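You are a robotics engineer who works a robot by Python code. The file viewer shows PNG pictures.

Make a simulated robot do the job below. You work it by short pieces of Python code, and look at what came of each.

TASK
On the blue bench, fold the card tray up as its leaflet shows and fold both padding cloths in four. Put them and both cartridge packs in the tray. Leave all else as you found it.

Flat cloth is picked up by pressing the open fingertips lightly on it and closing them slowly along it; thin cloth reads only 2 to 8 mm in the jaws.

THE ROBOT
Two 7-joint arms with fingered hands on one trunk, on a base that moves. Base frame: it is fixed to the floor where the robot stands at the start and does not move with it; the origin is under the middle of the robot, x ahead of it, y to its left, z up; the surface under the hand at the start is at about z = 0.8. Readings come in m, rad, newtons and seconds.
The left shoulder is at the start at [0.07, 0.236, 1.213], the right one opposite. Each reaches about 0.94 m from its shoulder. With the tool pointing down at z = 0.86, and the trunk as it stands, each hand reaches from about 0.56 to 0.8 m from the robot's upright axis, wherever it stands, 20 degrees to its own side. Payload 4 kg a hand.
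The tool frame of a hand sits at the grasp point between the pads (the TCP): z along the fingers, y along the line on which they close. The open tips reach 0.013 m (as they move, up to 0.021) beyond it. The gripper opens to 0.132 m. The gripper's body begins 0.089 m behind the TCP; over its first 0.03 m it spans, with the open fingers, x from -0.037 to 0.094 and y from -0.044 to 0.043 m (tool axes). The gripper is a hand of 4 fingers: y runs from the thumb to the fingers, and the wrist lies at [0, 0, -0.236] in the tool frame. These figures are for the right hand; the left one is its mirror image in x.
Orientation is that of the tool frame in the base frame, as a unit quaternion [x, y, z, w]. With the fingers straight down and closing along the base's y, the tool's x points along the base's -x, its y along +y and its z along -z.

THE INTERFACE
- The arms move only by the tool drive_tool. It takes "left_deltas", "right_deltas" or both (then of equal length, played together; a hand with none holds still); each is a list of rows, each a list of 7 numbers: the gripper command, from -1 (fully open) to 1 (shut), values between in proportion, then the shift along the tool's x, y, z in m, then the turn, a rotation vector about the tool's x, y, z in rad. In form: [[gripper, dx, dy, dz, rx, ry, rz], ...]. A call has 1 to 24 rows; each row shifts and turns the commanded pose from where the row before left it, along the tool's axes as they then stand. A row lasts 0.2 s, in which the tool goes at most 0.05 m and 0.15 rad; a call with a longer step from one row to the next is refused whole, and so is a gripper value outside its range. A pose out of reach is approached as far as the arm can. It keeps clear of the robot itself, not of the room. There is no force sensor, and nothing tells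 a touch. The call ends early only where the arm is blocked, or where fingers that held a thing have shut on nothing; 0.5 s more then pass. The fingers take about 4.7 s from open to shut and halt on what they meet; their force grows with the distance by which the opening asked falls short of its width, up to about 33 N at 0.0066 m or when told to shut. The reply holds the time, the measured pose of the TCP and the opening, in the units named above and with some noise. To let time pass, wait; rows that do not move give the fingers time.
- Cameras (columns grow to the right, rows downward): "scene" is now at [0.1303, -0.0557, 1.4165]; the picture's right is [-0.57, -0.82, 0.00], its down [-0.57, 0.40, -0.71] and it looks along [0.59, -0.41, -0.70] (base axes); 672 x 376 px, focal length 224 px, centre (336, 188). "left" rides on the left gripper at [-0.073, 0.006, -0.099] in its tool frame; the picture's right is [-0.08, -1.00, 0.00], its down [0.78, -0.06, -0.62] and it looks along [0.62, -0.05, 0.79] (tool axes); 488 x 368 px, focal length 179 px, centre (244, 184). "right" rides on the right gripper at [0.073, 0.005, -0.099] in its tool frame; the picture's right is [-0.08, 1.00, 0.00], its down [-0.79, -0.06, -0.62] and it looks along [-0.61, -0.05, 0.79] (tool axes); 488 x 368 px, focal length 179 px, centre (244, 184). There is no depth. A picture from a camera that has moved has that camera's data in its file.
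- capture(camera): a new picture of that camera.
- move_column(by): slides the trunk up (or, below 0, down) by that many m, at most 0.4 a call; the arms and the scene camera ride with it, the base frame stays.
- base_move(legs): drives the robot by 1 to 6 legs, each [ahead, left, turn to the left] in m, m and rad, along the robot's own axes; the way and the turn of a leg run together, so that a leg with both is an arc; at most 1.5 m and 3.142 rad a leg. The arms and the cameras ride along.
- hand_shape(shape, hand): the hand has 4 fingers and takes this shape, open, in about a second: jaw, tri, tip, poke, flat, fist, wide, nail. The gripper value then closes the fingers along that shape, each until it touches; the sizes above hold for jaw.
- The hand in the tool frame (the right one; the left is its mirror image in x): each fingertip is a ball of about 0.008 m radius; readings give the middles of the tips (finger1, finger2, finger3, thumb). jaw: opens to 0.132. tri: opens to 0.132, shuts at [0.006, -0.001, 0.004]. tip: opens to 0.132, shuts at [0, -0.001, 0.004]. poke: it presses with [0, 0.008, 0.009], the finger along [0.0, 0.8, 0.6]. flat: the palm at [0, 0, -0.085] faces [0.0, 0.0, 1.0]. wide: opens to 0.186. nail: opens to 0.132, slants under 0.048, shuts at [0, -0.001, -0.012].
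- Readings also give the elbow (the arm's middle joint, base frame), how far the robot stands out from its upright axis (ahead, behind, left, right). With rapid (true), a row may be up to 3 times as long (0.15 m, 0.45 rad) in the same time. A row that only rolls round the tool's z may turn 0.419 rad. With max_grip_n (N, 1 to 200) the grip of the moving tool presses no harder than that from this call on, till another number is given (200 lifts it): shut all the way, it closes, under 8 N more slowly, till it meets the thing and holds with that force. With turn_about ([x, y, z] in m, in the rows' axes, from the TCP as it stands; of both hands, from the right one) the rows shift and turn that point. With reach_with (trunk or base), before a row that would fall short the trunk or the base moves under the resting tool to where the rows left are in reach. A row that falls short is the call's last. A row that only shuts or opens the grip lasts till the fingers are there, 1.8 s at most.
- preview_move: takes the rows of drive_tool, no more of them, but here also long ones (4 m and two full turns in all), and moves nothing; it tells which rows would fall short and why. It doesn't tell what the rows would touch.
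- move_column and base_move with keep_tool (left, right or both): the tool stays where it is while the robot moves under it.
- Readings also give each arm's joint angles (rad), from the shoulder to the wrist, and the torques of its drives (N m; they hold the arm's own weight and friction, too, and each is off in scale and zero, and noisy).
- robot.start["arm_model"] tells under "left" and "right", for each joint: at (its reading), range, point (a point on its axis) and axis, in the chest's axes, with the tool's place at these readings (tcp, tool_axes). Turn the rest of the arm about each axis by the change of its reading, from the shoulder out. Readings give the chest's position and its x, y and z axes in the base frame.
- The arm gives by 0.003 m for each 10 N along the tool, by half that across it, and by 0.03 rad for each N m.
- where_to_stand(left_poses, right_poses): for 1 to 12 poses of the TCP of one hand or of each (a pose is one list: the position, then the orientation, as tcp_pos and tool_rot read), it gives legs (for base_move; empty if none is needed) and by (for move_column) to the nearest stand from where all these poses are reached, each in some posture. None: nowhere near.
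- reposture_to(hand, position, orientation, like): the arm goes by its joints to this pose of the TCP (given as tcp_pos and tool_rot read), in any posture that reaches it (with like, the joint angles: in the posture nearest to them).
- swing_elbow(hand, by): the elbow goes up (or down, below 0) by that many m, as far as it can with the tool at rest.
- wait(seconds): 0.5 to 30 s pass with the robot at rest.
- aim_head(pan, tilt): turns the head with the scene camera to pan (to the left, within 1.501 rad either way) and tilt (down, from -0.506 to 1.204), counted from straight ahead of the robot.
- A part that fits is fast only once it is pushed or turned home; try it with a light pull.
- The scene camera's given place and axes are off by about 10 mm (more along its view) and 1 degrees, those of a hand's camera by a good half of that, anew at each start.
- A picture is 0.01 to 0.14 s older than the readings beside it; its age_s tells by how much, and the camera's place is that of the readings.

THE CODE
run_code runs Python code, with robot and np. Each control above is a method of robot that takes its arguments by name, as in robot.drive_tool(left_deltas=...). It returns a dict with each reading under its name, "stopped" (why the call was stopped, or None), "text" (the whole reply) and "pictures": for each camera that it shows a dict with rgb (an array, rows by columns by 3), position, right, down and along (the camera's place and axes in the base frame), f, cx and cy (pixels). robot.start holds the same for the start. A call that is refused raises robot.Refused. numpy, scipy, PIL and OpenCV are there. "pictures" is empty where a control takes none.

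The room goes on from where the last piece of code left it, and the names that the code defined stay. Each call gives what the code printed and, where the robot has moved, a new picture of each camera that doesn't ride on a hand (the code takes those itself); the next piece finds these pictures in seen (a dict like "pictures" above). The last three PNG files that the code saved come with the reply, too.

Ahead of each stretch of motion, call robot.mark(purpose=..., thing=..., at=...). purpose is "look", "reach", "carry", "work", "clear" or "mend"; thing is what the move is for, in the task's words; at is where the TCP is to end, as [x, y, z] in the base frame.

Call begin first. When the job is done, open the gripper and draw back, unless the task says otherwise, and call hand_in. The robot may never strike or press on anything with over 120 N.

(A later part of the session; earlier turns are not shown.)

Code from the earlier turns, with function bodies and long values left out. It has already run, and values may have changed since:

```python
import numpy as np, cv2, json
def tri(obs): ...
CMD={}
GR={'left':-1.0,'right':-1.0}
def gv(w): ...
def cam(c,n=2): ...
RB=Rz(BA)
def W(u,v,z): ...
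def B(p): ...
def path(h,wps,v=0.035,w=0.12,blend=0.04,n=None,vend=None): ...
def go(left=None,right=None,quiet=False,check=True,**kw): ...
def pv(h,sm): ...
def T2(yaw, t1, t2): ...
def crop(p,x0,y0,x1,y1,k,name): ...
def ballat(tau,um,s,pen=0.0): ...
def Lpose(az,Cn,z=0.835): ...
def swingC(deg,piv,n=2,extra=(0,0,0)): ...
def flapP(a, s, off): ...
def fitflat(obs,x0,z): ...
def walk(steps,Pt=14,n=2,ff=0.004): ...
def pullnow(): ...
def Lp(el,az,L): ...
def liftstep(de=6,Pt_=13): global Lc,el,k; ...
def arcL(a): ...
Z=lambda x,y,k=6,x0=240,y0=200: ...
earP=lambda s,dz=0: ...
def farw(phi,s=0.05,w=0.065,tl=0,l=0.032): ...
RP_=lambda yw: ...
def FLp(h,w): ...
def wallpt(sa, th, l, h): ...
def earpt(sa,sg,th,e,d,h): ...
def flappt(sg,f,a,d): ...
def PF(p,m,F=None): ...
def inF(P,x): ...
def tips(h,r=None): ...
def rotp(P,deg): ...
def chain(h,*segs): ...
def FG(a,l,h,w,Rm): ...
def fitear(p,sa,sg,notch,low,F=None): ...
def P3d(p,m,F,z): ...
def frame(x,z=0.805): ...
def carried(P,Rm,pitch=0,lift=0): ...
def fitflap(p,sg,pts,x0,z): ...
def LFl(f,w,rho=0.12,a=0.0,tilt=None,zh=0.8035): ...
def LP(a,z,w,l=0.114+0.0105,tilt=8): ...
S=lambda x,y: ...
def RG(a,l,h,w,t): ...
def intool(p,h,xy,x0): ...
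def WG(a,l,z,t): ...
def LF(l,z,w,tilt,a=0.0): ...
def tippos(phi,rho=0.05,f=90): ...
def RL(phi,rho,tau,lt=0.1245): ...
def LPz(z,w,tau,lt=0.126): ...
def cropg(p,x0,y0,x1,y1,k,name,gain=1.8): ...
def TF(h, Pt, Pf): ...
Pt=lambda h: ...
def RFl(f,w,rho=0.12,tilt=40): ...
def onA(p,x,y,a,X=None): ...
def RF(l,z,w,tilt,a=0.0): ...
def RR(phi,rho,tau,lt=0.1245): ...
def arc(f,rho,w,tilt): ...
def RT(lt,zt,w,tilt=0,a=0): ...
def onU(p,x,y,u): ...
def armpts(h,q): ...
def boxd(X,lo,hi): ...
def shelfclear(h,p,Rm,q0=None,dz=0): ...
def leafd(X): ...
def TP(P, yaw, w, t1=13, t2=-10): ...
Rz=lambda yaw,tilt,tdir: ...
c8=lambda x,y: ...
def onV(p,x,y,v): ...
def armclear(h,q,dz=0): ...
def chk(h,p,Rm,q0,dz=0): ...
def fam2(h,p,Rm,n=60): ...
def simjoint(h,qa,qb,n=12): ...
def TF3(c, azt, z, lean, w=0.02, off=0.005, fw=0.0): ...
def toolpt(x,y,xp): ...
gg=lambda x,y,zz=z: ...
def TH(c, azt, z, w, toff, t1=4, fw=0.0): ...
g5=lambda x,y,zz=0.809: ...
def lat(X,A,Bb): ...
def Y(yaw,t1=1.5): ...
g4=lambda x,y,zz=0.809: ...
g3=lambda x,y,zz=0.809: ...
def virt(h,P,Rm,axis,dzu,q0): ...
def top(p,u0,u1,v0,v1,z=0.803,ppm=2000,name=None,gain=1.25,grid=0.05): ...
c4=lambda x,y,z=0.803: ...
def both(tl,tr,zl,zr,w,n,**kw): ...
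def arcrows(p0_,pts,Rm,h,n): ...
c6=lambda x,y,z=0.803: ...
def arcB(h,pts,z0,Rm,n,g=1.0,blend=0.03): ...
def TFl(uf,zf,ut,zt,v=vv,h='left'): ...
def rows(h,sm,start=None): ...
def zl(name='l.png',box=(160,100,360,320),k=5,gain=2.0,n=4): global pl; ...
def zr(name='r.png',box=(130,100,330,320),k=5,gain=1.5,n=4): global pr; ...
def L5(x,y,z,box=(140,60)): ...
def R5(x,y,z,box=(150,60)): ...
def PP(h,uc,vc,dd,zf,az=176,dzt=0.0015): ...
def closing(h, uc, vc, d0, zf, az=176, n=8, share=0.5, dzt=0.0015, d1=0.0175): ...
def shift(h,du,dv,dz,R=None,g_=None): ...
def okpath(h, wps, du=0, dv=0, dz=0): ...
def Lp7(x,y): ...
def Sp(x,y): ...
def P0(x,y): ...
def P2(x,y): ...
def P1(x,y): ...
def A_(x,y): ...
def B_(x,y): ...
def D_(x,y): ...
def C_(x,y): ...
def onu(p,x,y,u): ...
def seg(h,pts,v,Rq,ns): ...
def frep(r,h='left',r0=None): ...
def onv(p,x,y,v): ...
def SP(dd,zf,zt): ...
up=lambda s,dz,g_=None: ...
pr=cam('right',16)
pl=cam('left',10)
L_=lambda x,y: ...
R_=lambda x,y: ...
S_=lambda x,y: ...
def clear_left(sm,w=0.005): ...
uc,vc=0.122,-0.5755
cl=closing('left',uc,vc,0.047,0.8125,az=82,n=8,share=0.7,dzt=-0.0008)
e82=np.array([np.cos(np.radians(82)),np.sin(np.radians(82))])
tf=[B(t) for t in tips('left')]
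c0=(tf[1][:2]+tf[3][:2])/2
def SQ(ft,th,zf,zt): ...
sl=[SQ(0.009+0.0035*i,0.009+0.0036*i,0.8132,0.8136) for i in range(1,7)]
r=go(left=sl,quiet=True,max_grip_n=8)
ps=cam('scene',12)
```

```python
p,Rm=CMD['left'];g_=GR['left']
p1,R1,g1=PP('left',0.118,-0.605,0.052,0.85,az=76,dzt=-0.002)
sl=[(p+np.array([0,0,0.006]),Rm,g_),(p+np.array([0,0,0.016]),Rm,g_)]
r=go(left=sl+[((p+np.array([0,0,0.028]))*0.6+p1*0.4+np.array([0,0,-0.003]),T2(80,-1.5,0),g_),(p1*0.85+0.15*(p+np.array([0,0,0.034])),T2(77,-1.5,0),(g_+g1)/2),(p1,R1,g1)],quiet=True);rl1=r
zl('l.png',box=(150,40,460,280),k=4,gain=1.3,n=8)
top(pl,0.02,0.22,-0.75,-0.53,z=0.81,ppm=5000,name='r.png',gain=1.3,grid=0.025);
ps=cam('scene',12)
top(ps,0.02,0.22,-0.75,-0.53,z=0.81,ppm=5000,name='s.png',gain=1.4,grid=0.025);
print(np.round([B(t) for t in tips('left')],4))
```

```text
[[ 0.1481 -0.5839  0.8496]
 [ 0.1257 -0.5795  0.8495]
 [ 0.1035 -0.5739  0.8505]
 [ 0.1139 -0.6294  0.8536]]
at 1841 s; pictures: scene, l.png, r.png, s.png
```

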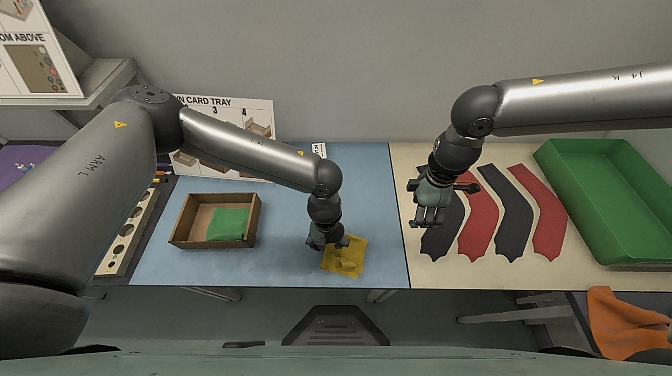

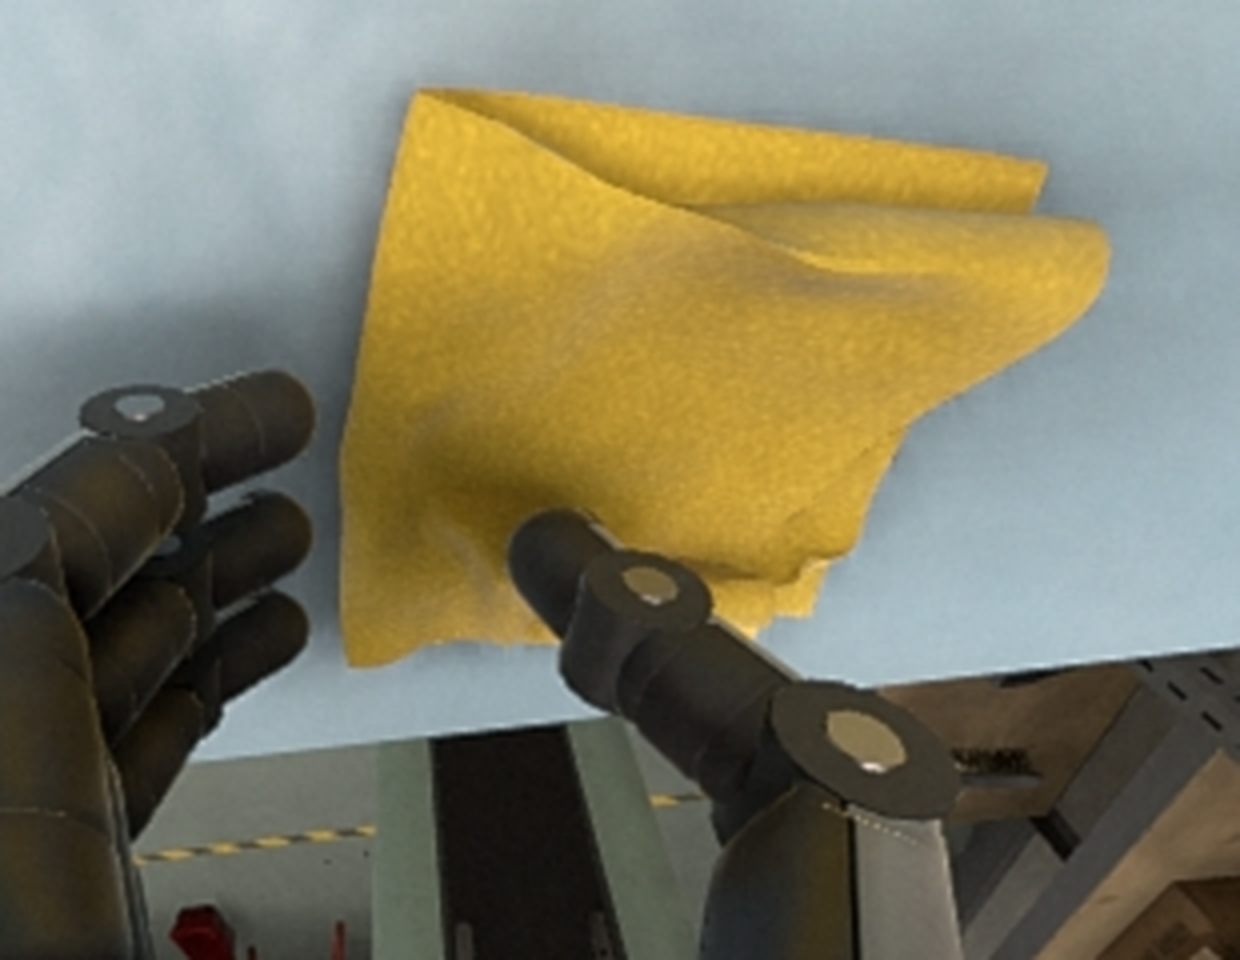

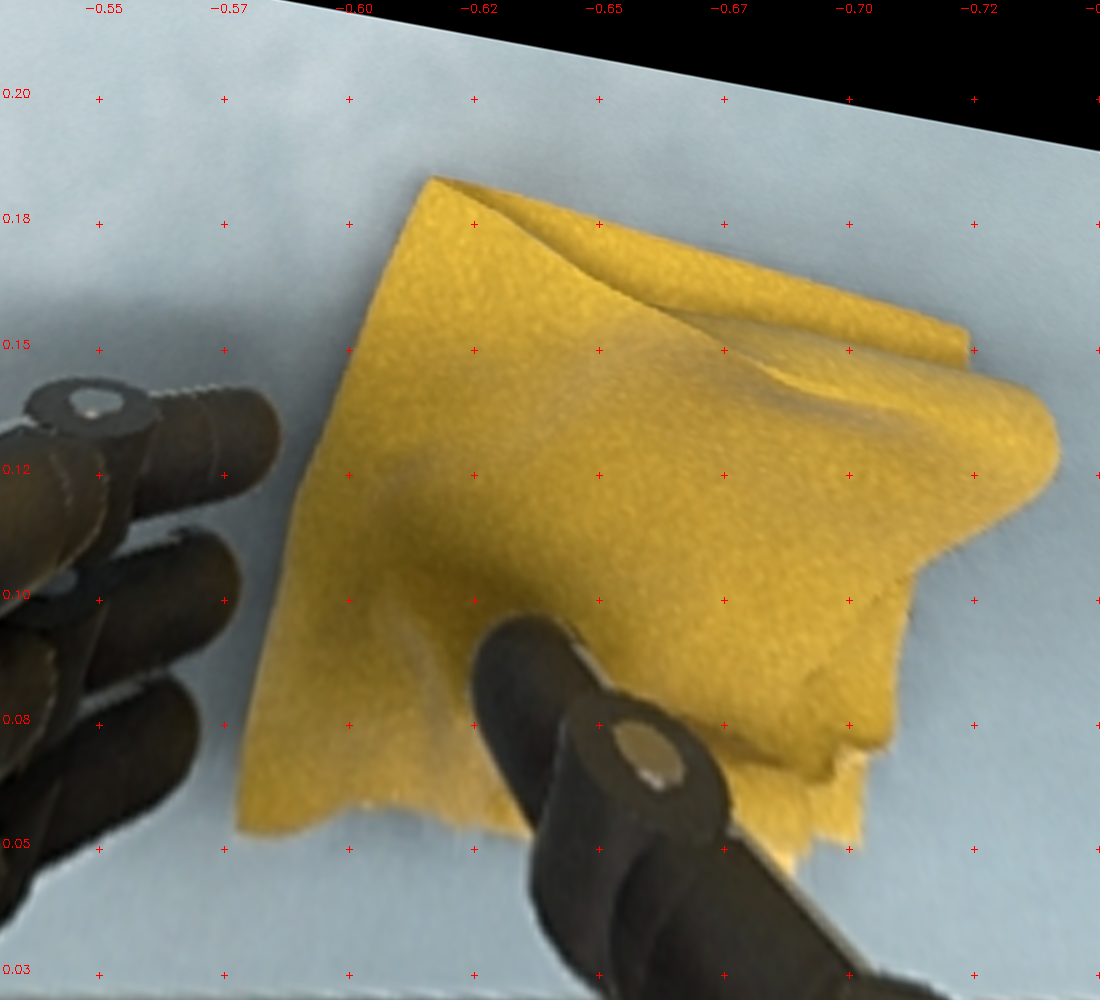

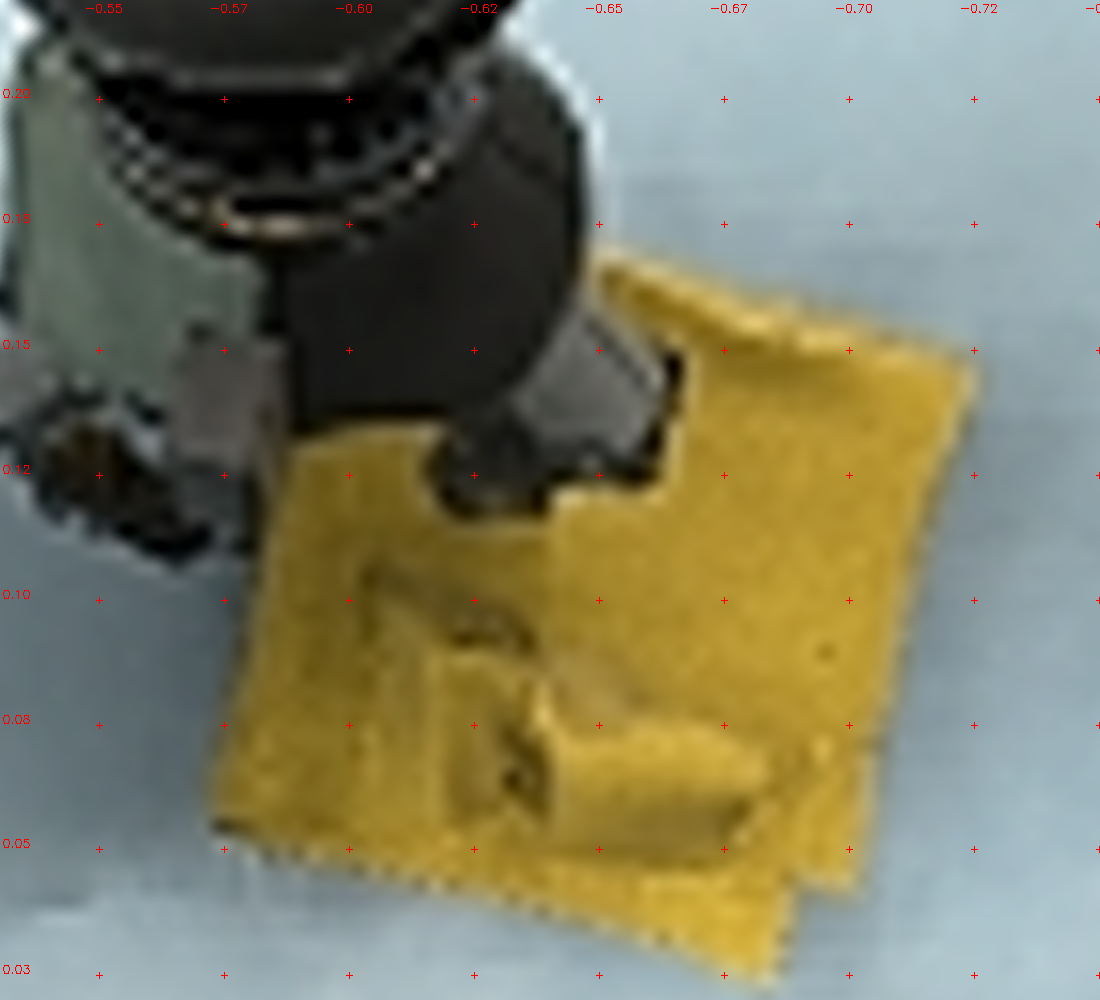

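```python
robot.mark(purpose='reach',thing='yellow padding cloth',at=W(0.119,-0.605,0.817).tolist())
uc,vc=0.119,-0.605
sl=[PP('left',uc,vc,0.057,z,az=76,dzt=-0.0016) for z in (0.84,0.829,0.82,0.815,0.812)]
r=go(left=sl,quiet=True);frep(r)
zl('l.png',box=(150,60,440,280),k=4,gain=1.4,n=6)
```

```text
left F [-0.1 -0.   1.3] err [0.5 0.1 0.3] tips z [0.8125, 0.8126, 0.8126, 0.8159] loc dz [-0.4 -0.5  0.5  0. ] w 0.0393
at 1843 s; pictures: scene, l.png
```

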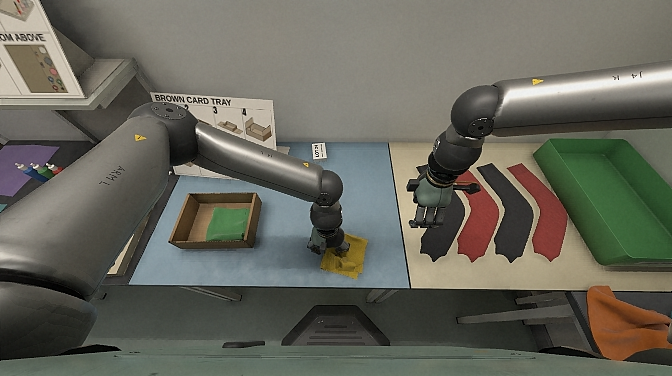

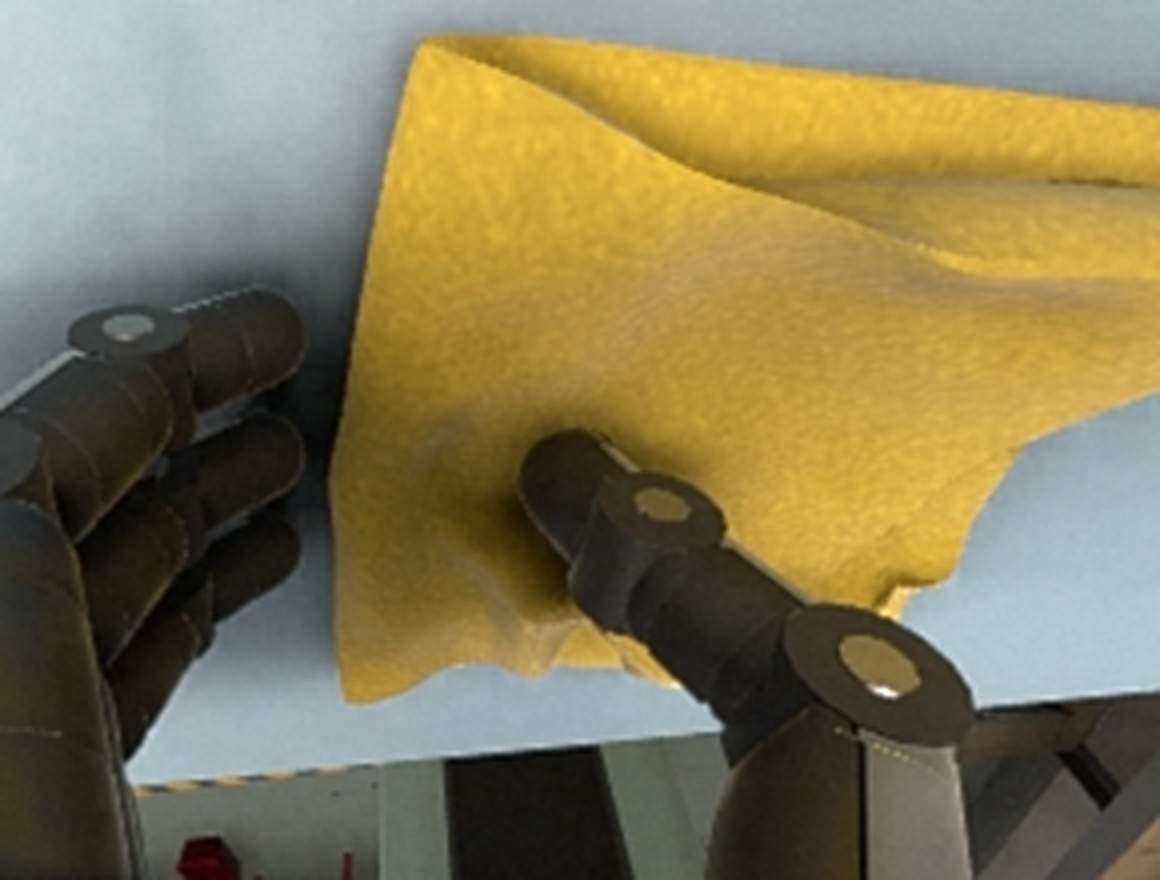

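```python
robot.mark(purpose='work',thing='yellow padding cloth, pinch its fold',at=W(0.115,-0.622,0.817).tolist())
cl=closing('left',uc,vc,0.057,0.8107,az=76,n=10,share=1.0,dzt=-0.0013)
r=go(left=[PP('left',uc,vc,0.057,0.8107,az=76,dzt=-0.0013)]+cl[:6],quiet=True,max_grip_n=10);frep(r)
print(np.round([B(t) for t in tips('left')],4))
zl('l.png',box=(150,60,440,280),k=4,gain=1.4,n=6)
ps=cam('scene',8)
top(ps,0.02,0.22,-0.75,-0.53,z=0.81,ppm=5000,name='s.png',gain=1.4,grid=0.025);
```

```text
left F [ 0.1 -0.1  1.7] err [0.7 0.1 0.5] tips z [0.8118, 0.8123, 0.8121, 0.8158] loc dz [-1.  -1.4 -0.1 -1.4] w 0.0177
[[ 0.142  -0.6072  0.8118]
 [ 0.1215 -0.6017  0.8123]
 [ 0.0983 -0.5959  0.8121]
 [ 0.1141 -0.6289  0.8158]]
at 1845 s; pictures: scene, l.png, s.png
```

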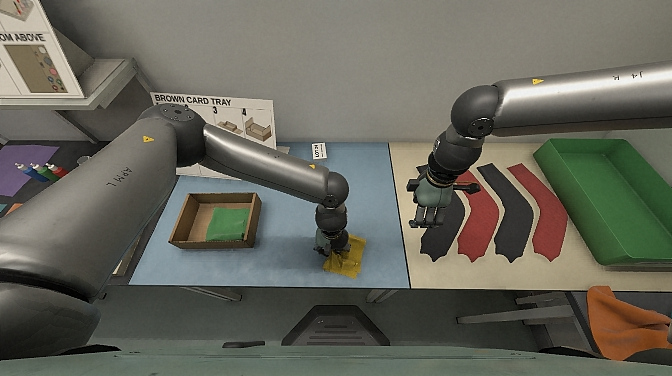

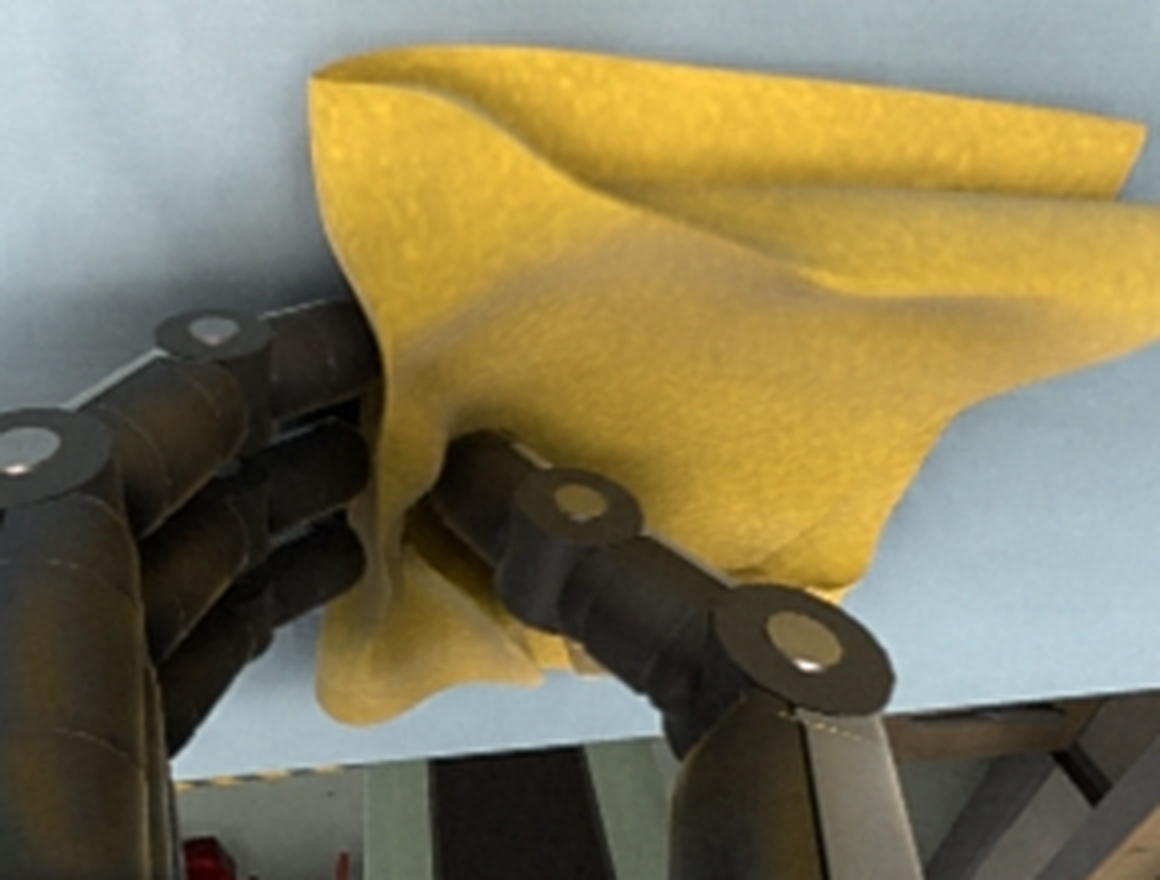

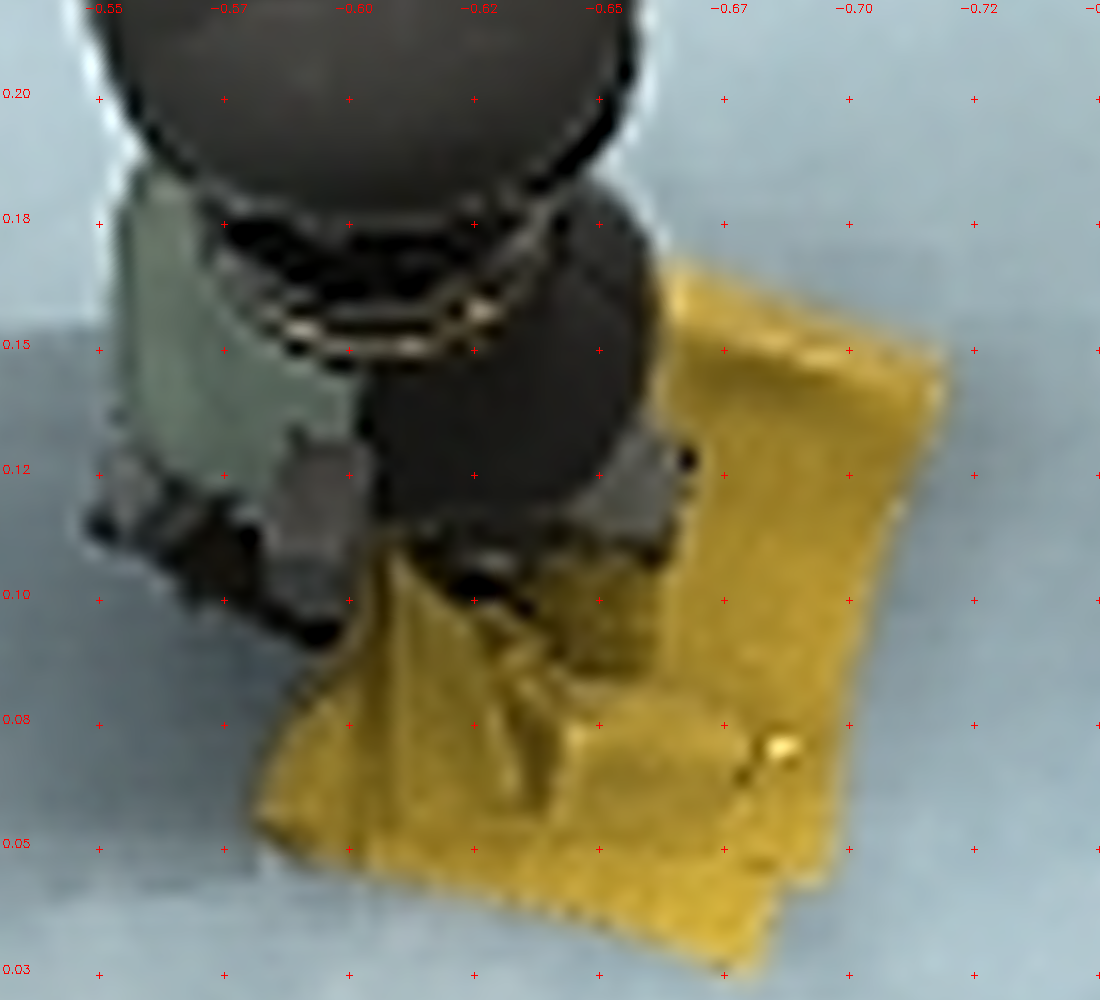

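```python
p,Rm=CMD['left'];d76=RB@np.array([np.cos(np.radians(76)),np.sin(np.radians(76)),0])
sl=[(p-d76*0.002,Rm,gv(0.010)),(p-d76*0.004+[0,0,0.0003],Rm,gv(0.004)),(p-d76*0.005+[0,0,0.0008],Rm,1.0),(p-d76*0.005+[0,0,0.0008],Rm,1.0)]
r=go(left=sl,quiet=True,max_grip_n=8);frep(r)
print(np.round(r['left_fingertips'],4).tolist())
zl('l.png',box=(170,60,370,260),k=5,gain=1.6,n=6)
```

```text
left F [0.3 0.7 1.9] err [ 0.8  0.5 -0. ] tips z [0.8122, 0.8115, 0.8127, 0.8152] loc dz [-0.9 -0.3 -0.4 -0.5] w 0.0104
[[-0.0228, 0.0093, 0.0043], [0.0005, 0.013, 0.005], [0.0231, 0.0108, 0.0039], [-0.0002, -0.0084, 0.0015]]
at 1847 s; pictures: scene, l.png
```

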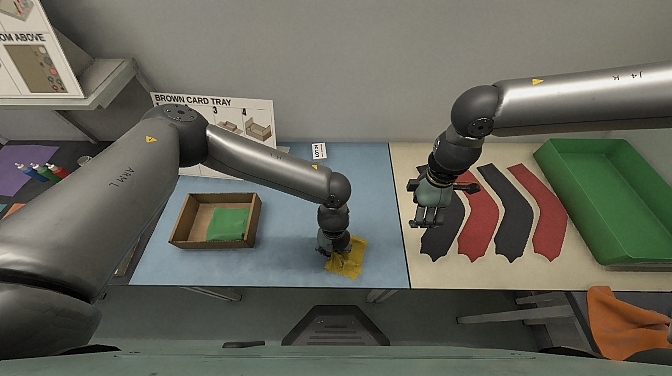

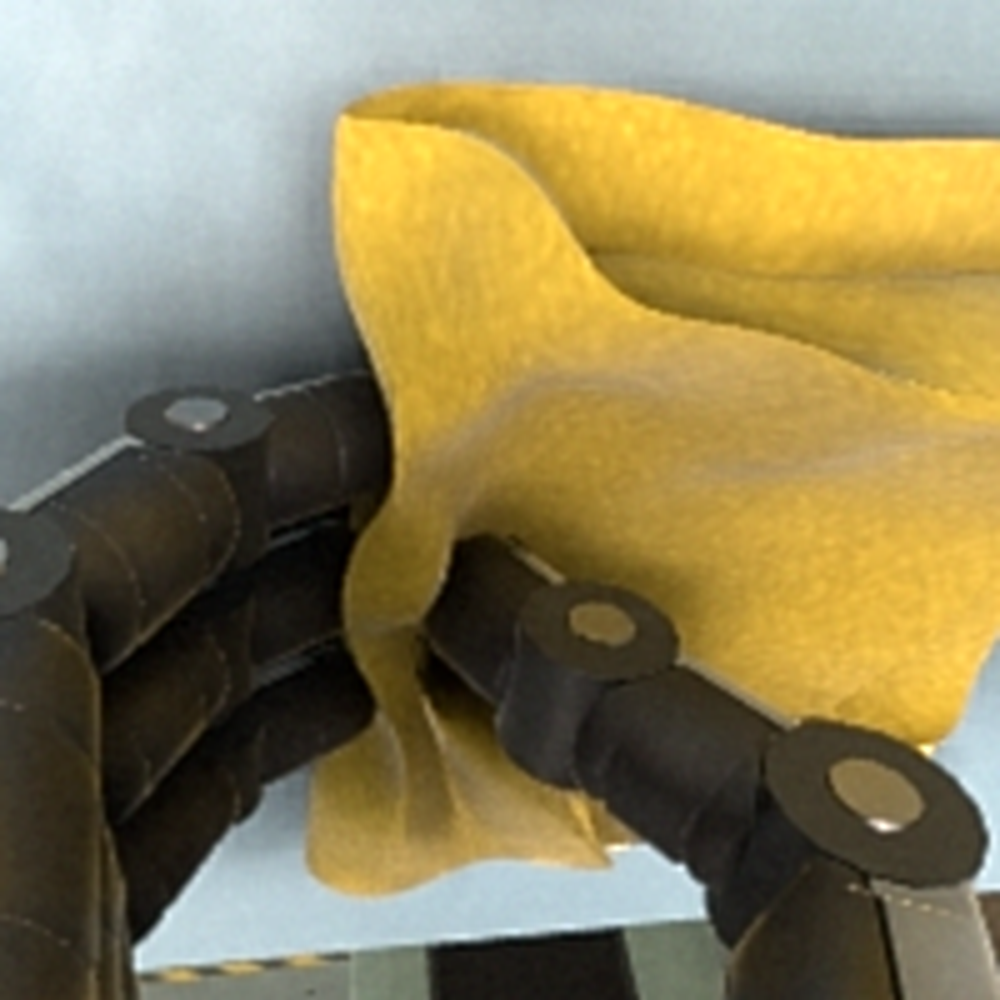

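```python
robot.mark(purpose='carry',thing='yellow padding cloth',at=W(0.197,-0.21,0.845).tolist())
b0=B(CMD['left'][0])
sl=path('left',[(W(b0[0]-0.001,b0[1]-0.006,0.85),T2(77,-12,0),1.0),(W(b0[0],b0[1]-0.008,0.90),T2(80,-35,0),1.0),(W(0.135,-0.585,0.945),T2(85,-47,0),1.0),(W(0.197,-0.43,0.955),T2(91,-50,0),1.0)],v=0.017,w=0.09,blend=0.03)
a=pv('left',sl);print(len(sl),a[:200]);assert a.startswith('every')
r=go(left=sl,quiet=True,max_grip_n=5);frep(r)
print(np.round(r['left_fingertips'],4).tolist())
zl('l.png',box=(60,20,380,300),k=4,gain=1.3,n=6)
ps=cam('scene',8);crop(ps,220,160,330,260,10,'s.png')
zr('r.png',box=(190,230,300,340),k=10,gain=1.4,n=12)
```

```text
23 every row is in reach
left F [ 0.3 -1.5 -2.4] err [ 0.1  0.4 -0.3] tips z [0.9458, 0.9431, 0.9442, 0.9603] loc dz [-0.5 -1.   0.2  0.1] w 0.006
[[-0.0234, 0.0076, 0.0047], [-0.0006, 0.0116, 0.0043], [0.0235, 0.01, 0.0045], [0.0002, -0.0091, 0.0021]]
at 1854 s; pictures: scene, l.png, s.png, r.png
```

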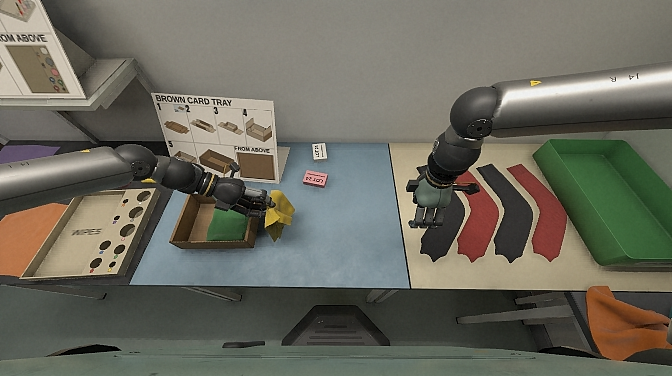

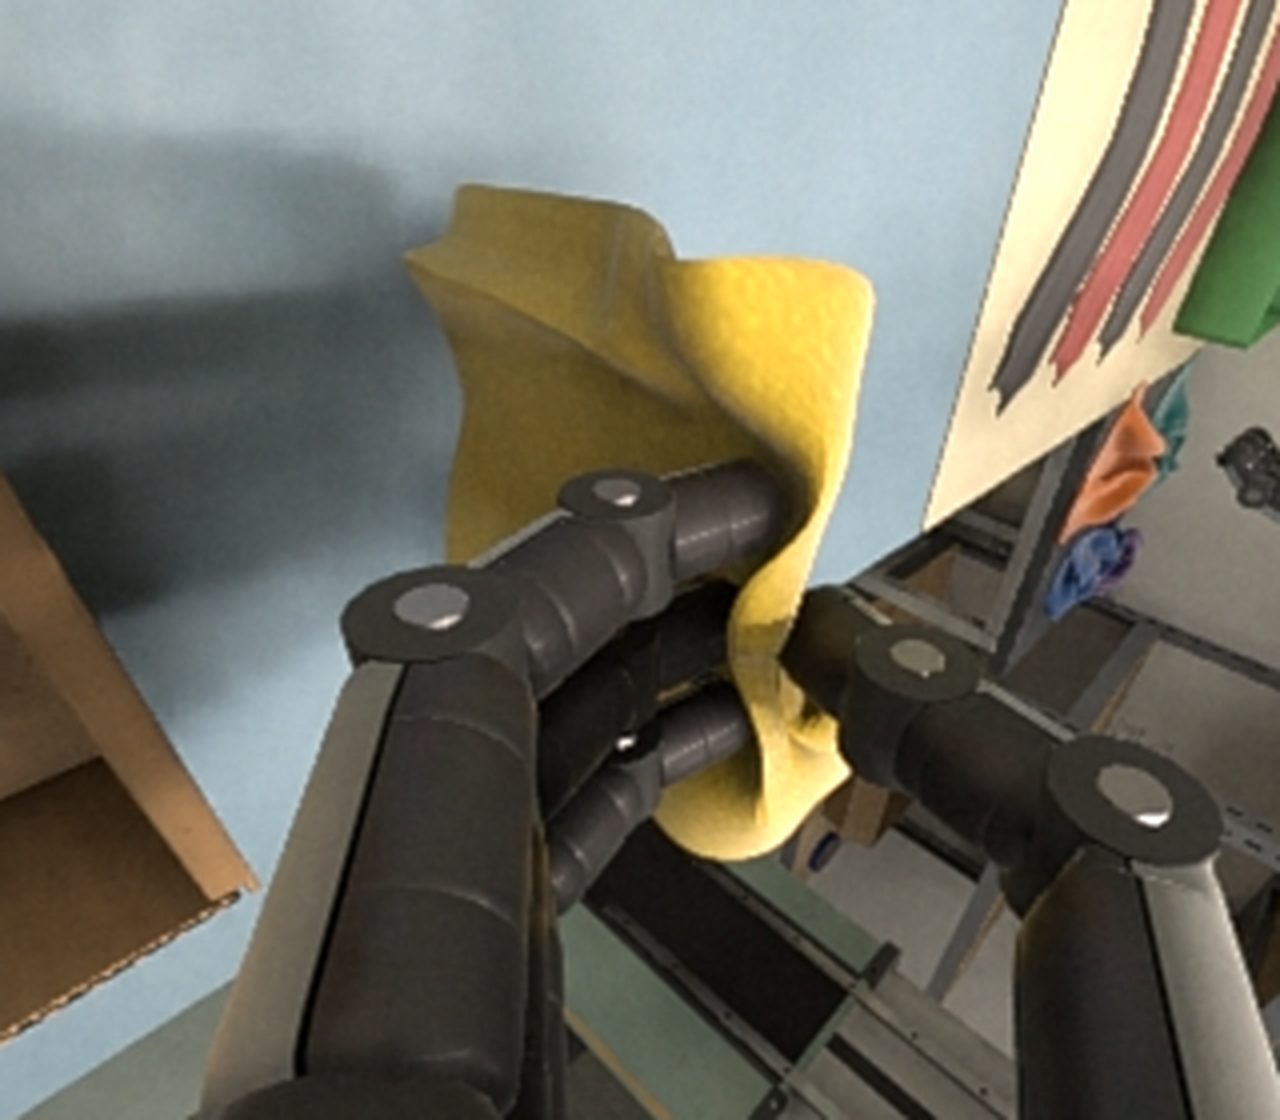

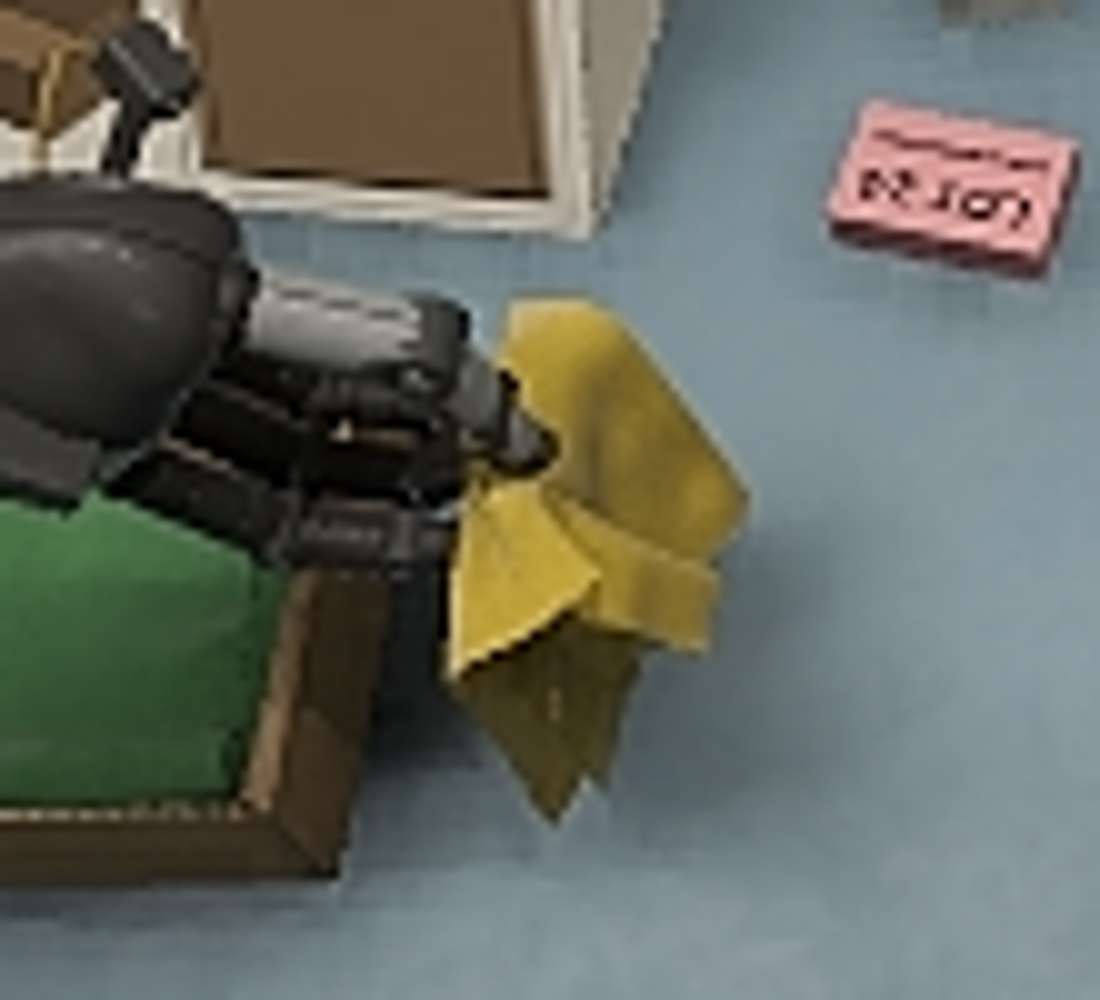

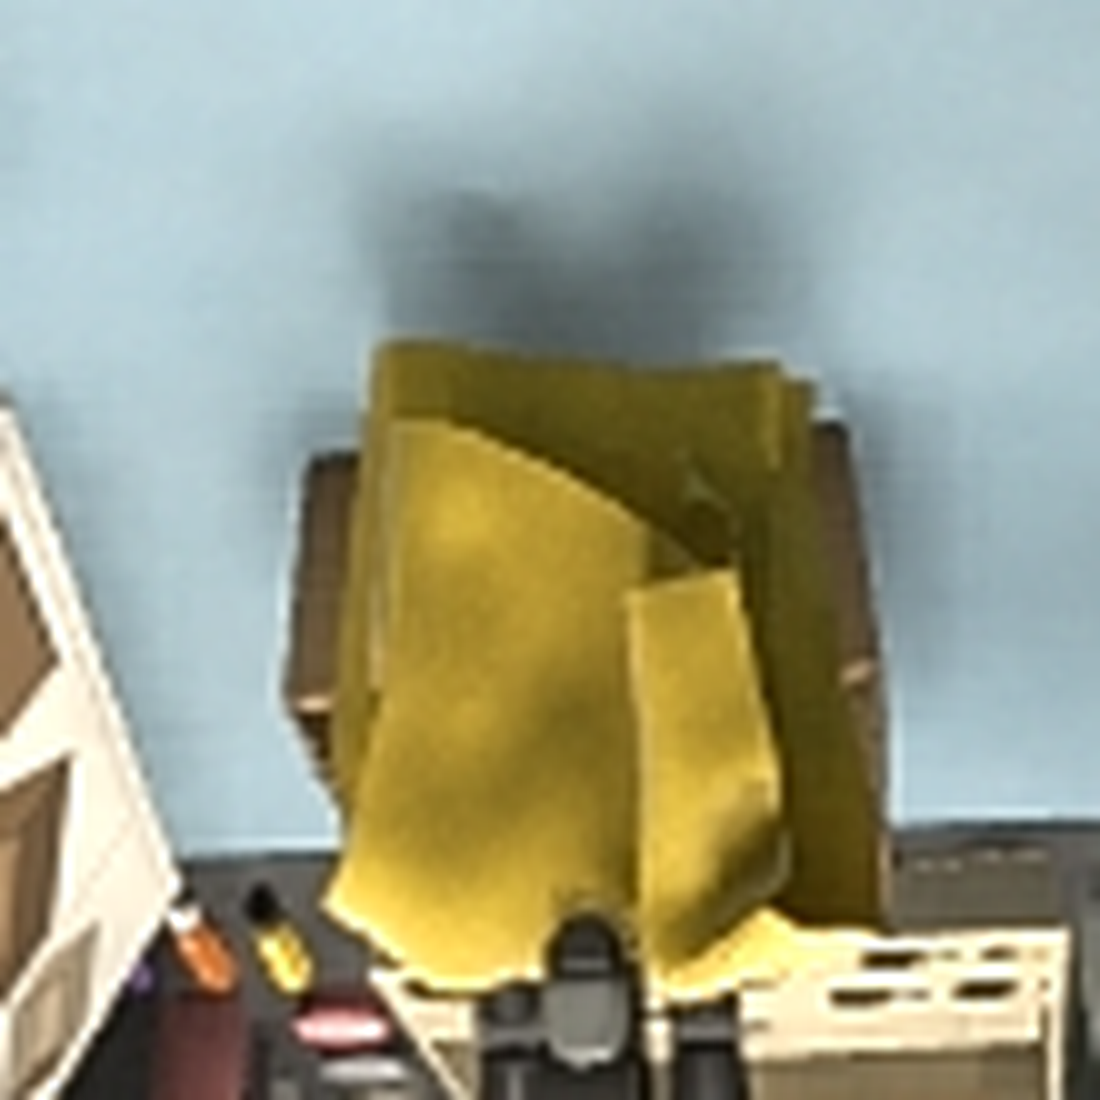

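```python
for (x,y,v) in [(810,380,-0.425),(778,363,-0.43),(880,925,-0.42),(378,345,-0.43),(325,905,-0.44),(737,570,-0.475),(395,420,-0.465),(700,485,-0.44)]:
    print((x,y),np.round(onv(pr,190+x/10-.45,230+y/10-.45,v),3))
R_=lambda x,y:(pr,190+x/10-.45,230+y/10-.45)
S_=lambda x,y:(ps,220+x/10-.45,160+y/10-.45)
for n_,a,b in [('B',(810,380),(555,825)),('C',(778,363),(605,790)),('A',(737,570),(708,652)),('far top',(395,420),(750,495))]:
    X,e=tri([R_(*a),S_(*b)]);print(n_,np.round(B(X),3),e)
```

```text
(810, 380) [ 0.137 -0.425  0.843]
(778, 363) [ 0.145 -0.43   0.84 ]
(880, 925) [ 0.137 -0.42   0.962]
(378, 345) [ 0.256 -0.43   0.827]
(325, 905) [ 0.258 -0.44   0.958]
(737, 570) [ 0.161 -0.475  0.909]
(395, 420) [ 0.243 -0.465  0.865]
(700, 485) [ 0.169 -0.44   0.875]
B [ 0.131 -0.428  0.841] [array([ 2. , -1.3]), array([-0.3, -2. ])]
C [ 0.141 -0.443  0.844] [array([ 1.7, -1.1]), array([-0.2, -1.7])]
A [ 0.157 -0.486  0.911] [array([ 1.3, -0.9]), array([-0.1, -1.2])]
far top [ 0.234 -0.483  0.87 ] [array([ 2.3, -1.5]), array([-0., -2.])]
at 1854 s; pictures: none, as the robot has not moved
```

```python
pts=[(-0.345,0.94,50),(-0.305,0.908,48),(-0.275,0.877,42),(-0.243,0.856,34),(-0.208,0.843,24)]
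sl=path('left',[(W(0.202,v,z),T2(91,-t,0),1.0) for v,z,t in pts],v=0.014,w=0.2,blend=0.02)
a=pv('left',sl);print(len(sl),a[:200],clear_left(sl));assert a.startswith('every') and clear_left(sl)>0.006
r=go(left=sl,quiet=True);frep(r)
zl('l.png',box=(100,20,440,300),k=4,gain=1.4,n=6)
ps=cam('scene',6);crop(ps,155,160,285,270,8,'s.png')
```

```text
21 every row is in reach 0.0074
left F [ 0.6 -1.7  0.4] err [ 1.3  0.3 -0.9] tips z [0.8346, 0.8335, 0.834, 0.8439] loc dz [-0.5 -1.   0.2  0.1] w 0.006
at 1858 s; pictures: scene, l.png, s.png
```

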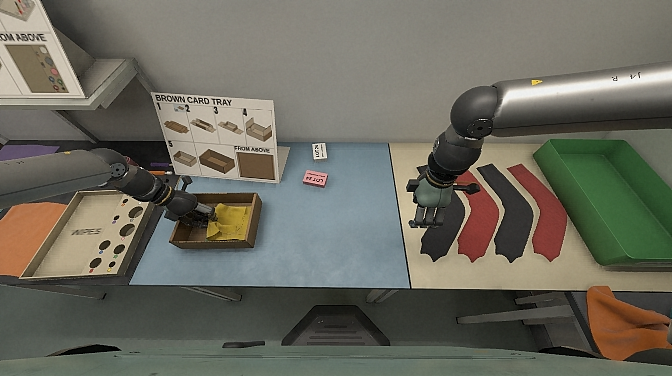

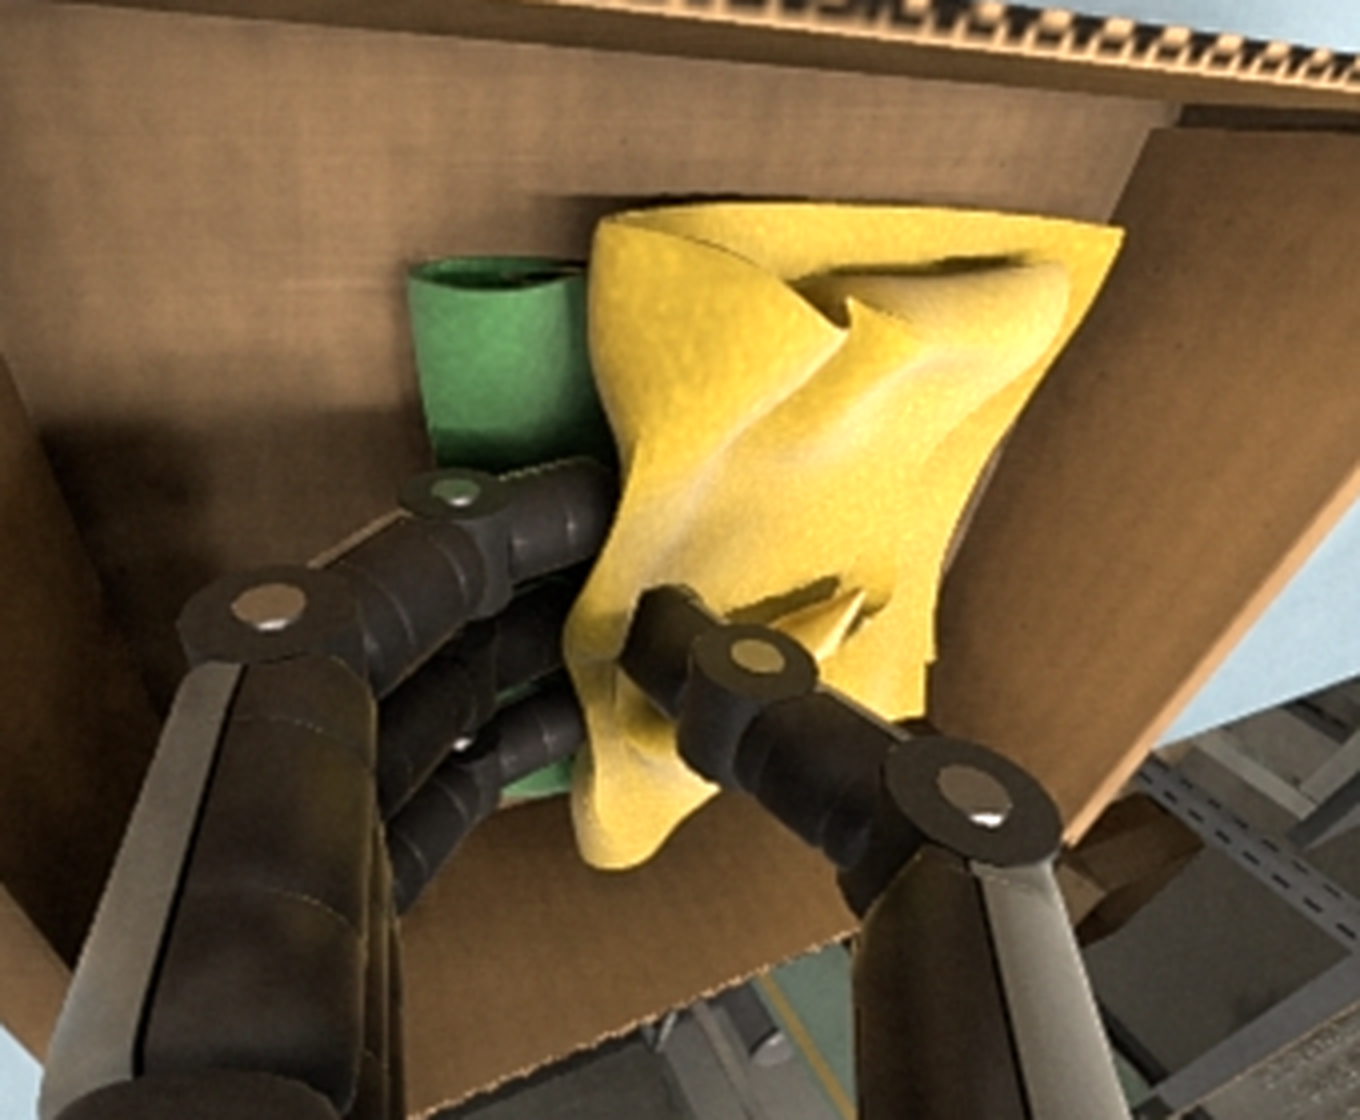

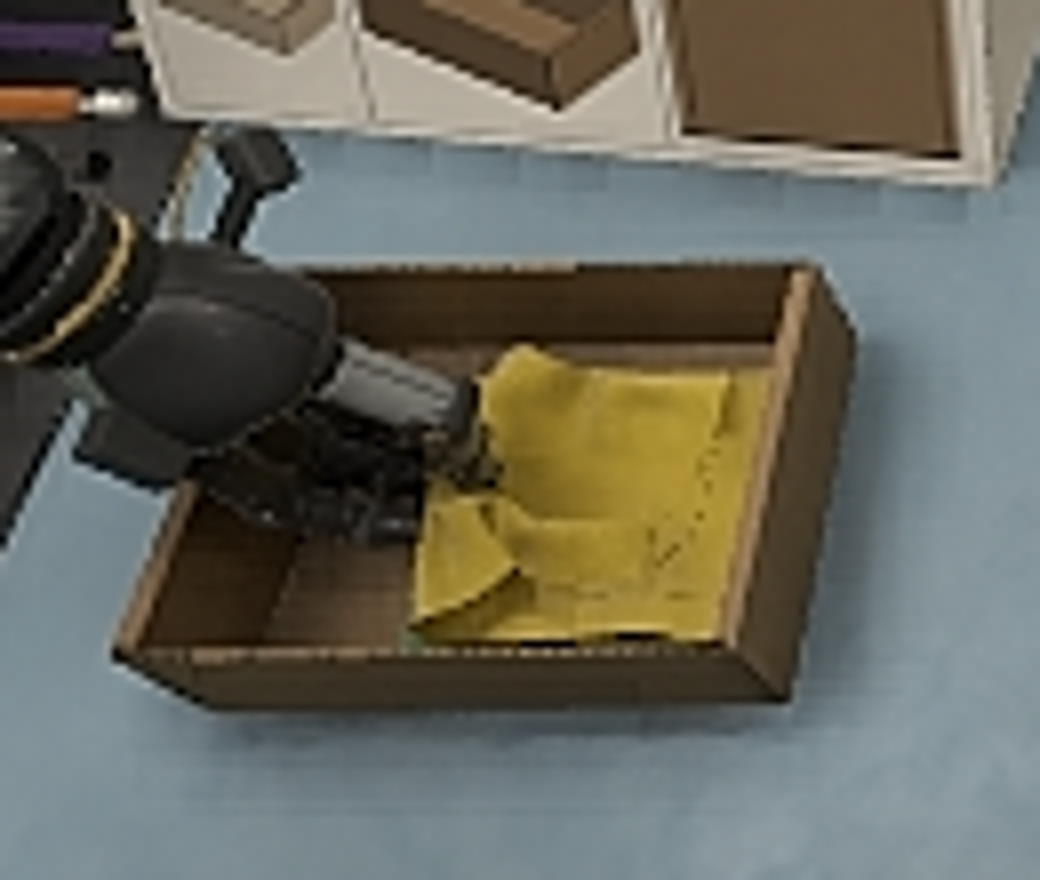

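```python
s0=[(W(0.202,-0.204,0.841),T2(91,-18,0),1.0),(W(0.202,-0.199,0.838),T2(91,-12,0),1.0),(W(0.202,-0.194,0.835),T2(91,-6,0),1.0)]
for w,v,z,t in [(0.008,-0.194,0.833,3),(0.014,-0.195,0.833,1),(0.020,-0.197,0.834,0),(0.025,-0.198,0.838,0),(0.028,-0.198,0.85,0),(0.03,-0.198,0.867,0),(0.033,-0.203,0.887,0),(0.038,-0.215,0.905,0)]:
    s0.append((W(0.202,v,z),T2(91,-t,0),gv(w)))
cs=[float(clear_left([s],w=(1-s[2])*0.066+0.004)) for s in s0];print(cs)
a=pv('left',s0);print(a[:100]);assert a.startswith('every') and min(cs)>0.0025
robot.mark(purpose='clear',thing='yellow padding cloth',at=W(0.202,-0.215,0.905).tolist())
r=go(left=s0,quiet=True);frep(r)
zl('l.png',box=(120,40,440,300),k=4,gain=1.3,n=8)
top(pl,0.10,0.30,-0.36,-0.11,z=0.816,ppm=4500,name='r.png',gain=1.3,grid=0.025);
ps=cam('scene',12);top(ps,0.10,0.30,-0.36,-0.11,z=0.816,ppm=4500,name='s.png',gain=1.5,grid=0.025);
```

```text
[0.0084, 0.0077, 0.0068, 0.006, 0.0063, 0.007, 0.0066, 0.0059, 0.0123, 0.0281, 0.047]
every row is in reach
left F [-1.1 -0.1  5. ] err [ 1.3 -0.5  0.4] tips z [0.9003, 0.9008, 0.9007, 0.901] loc dz [-0.2 -0.7  0.5  2.4] w 0.0364
at 1861 s; pictures: scene, l.png, r.png, s.png
```

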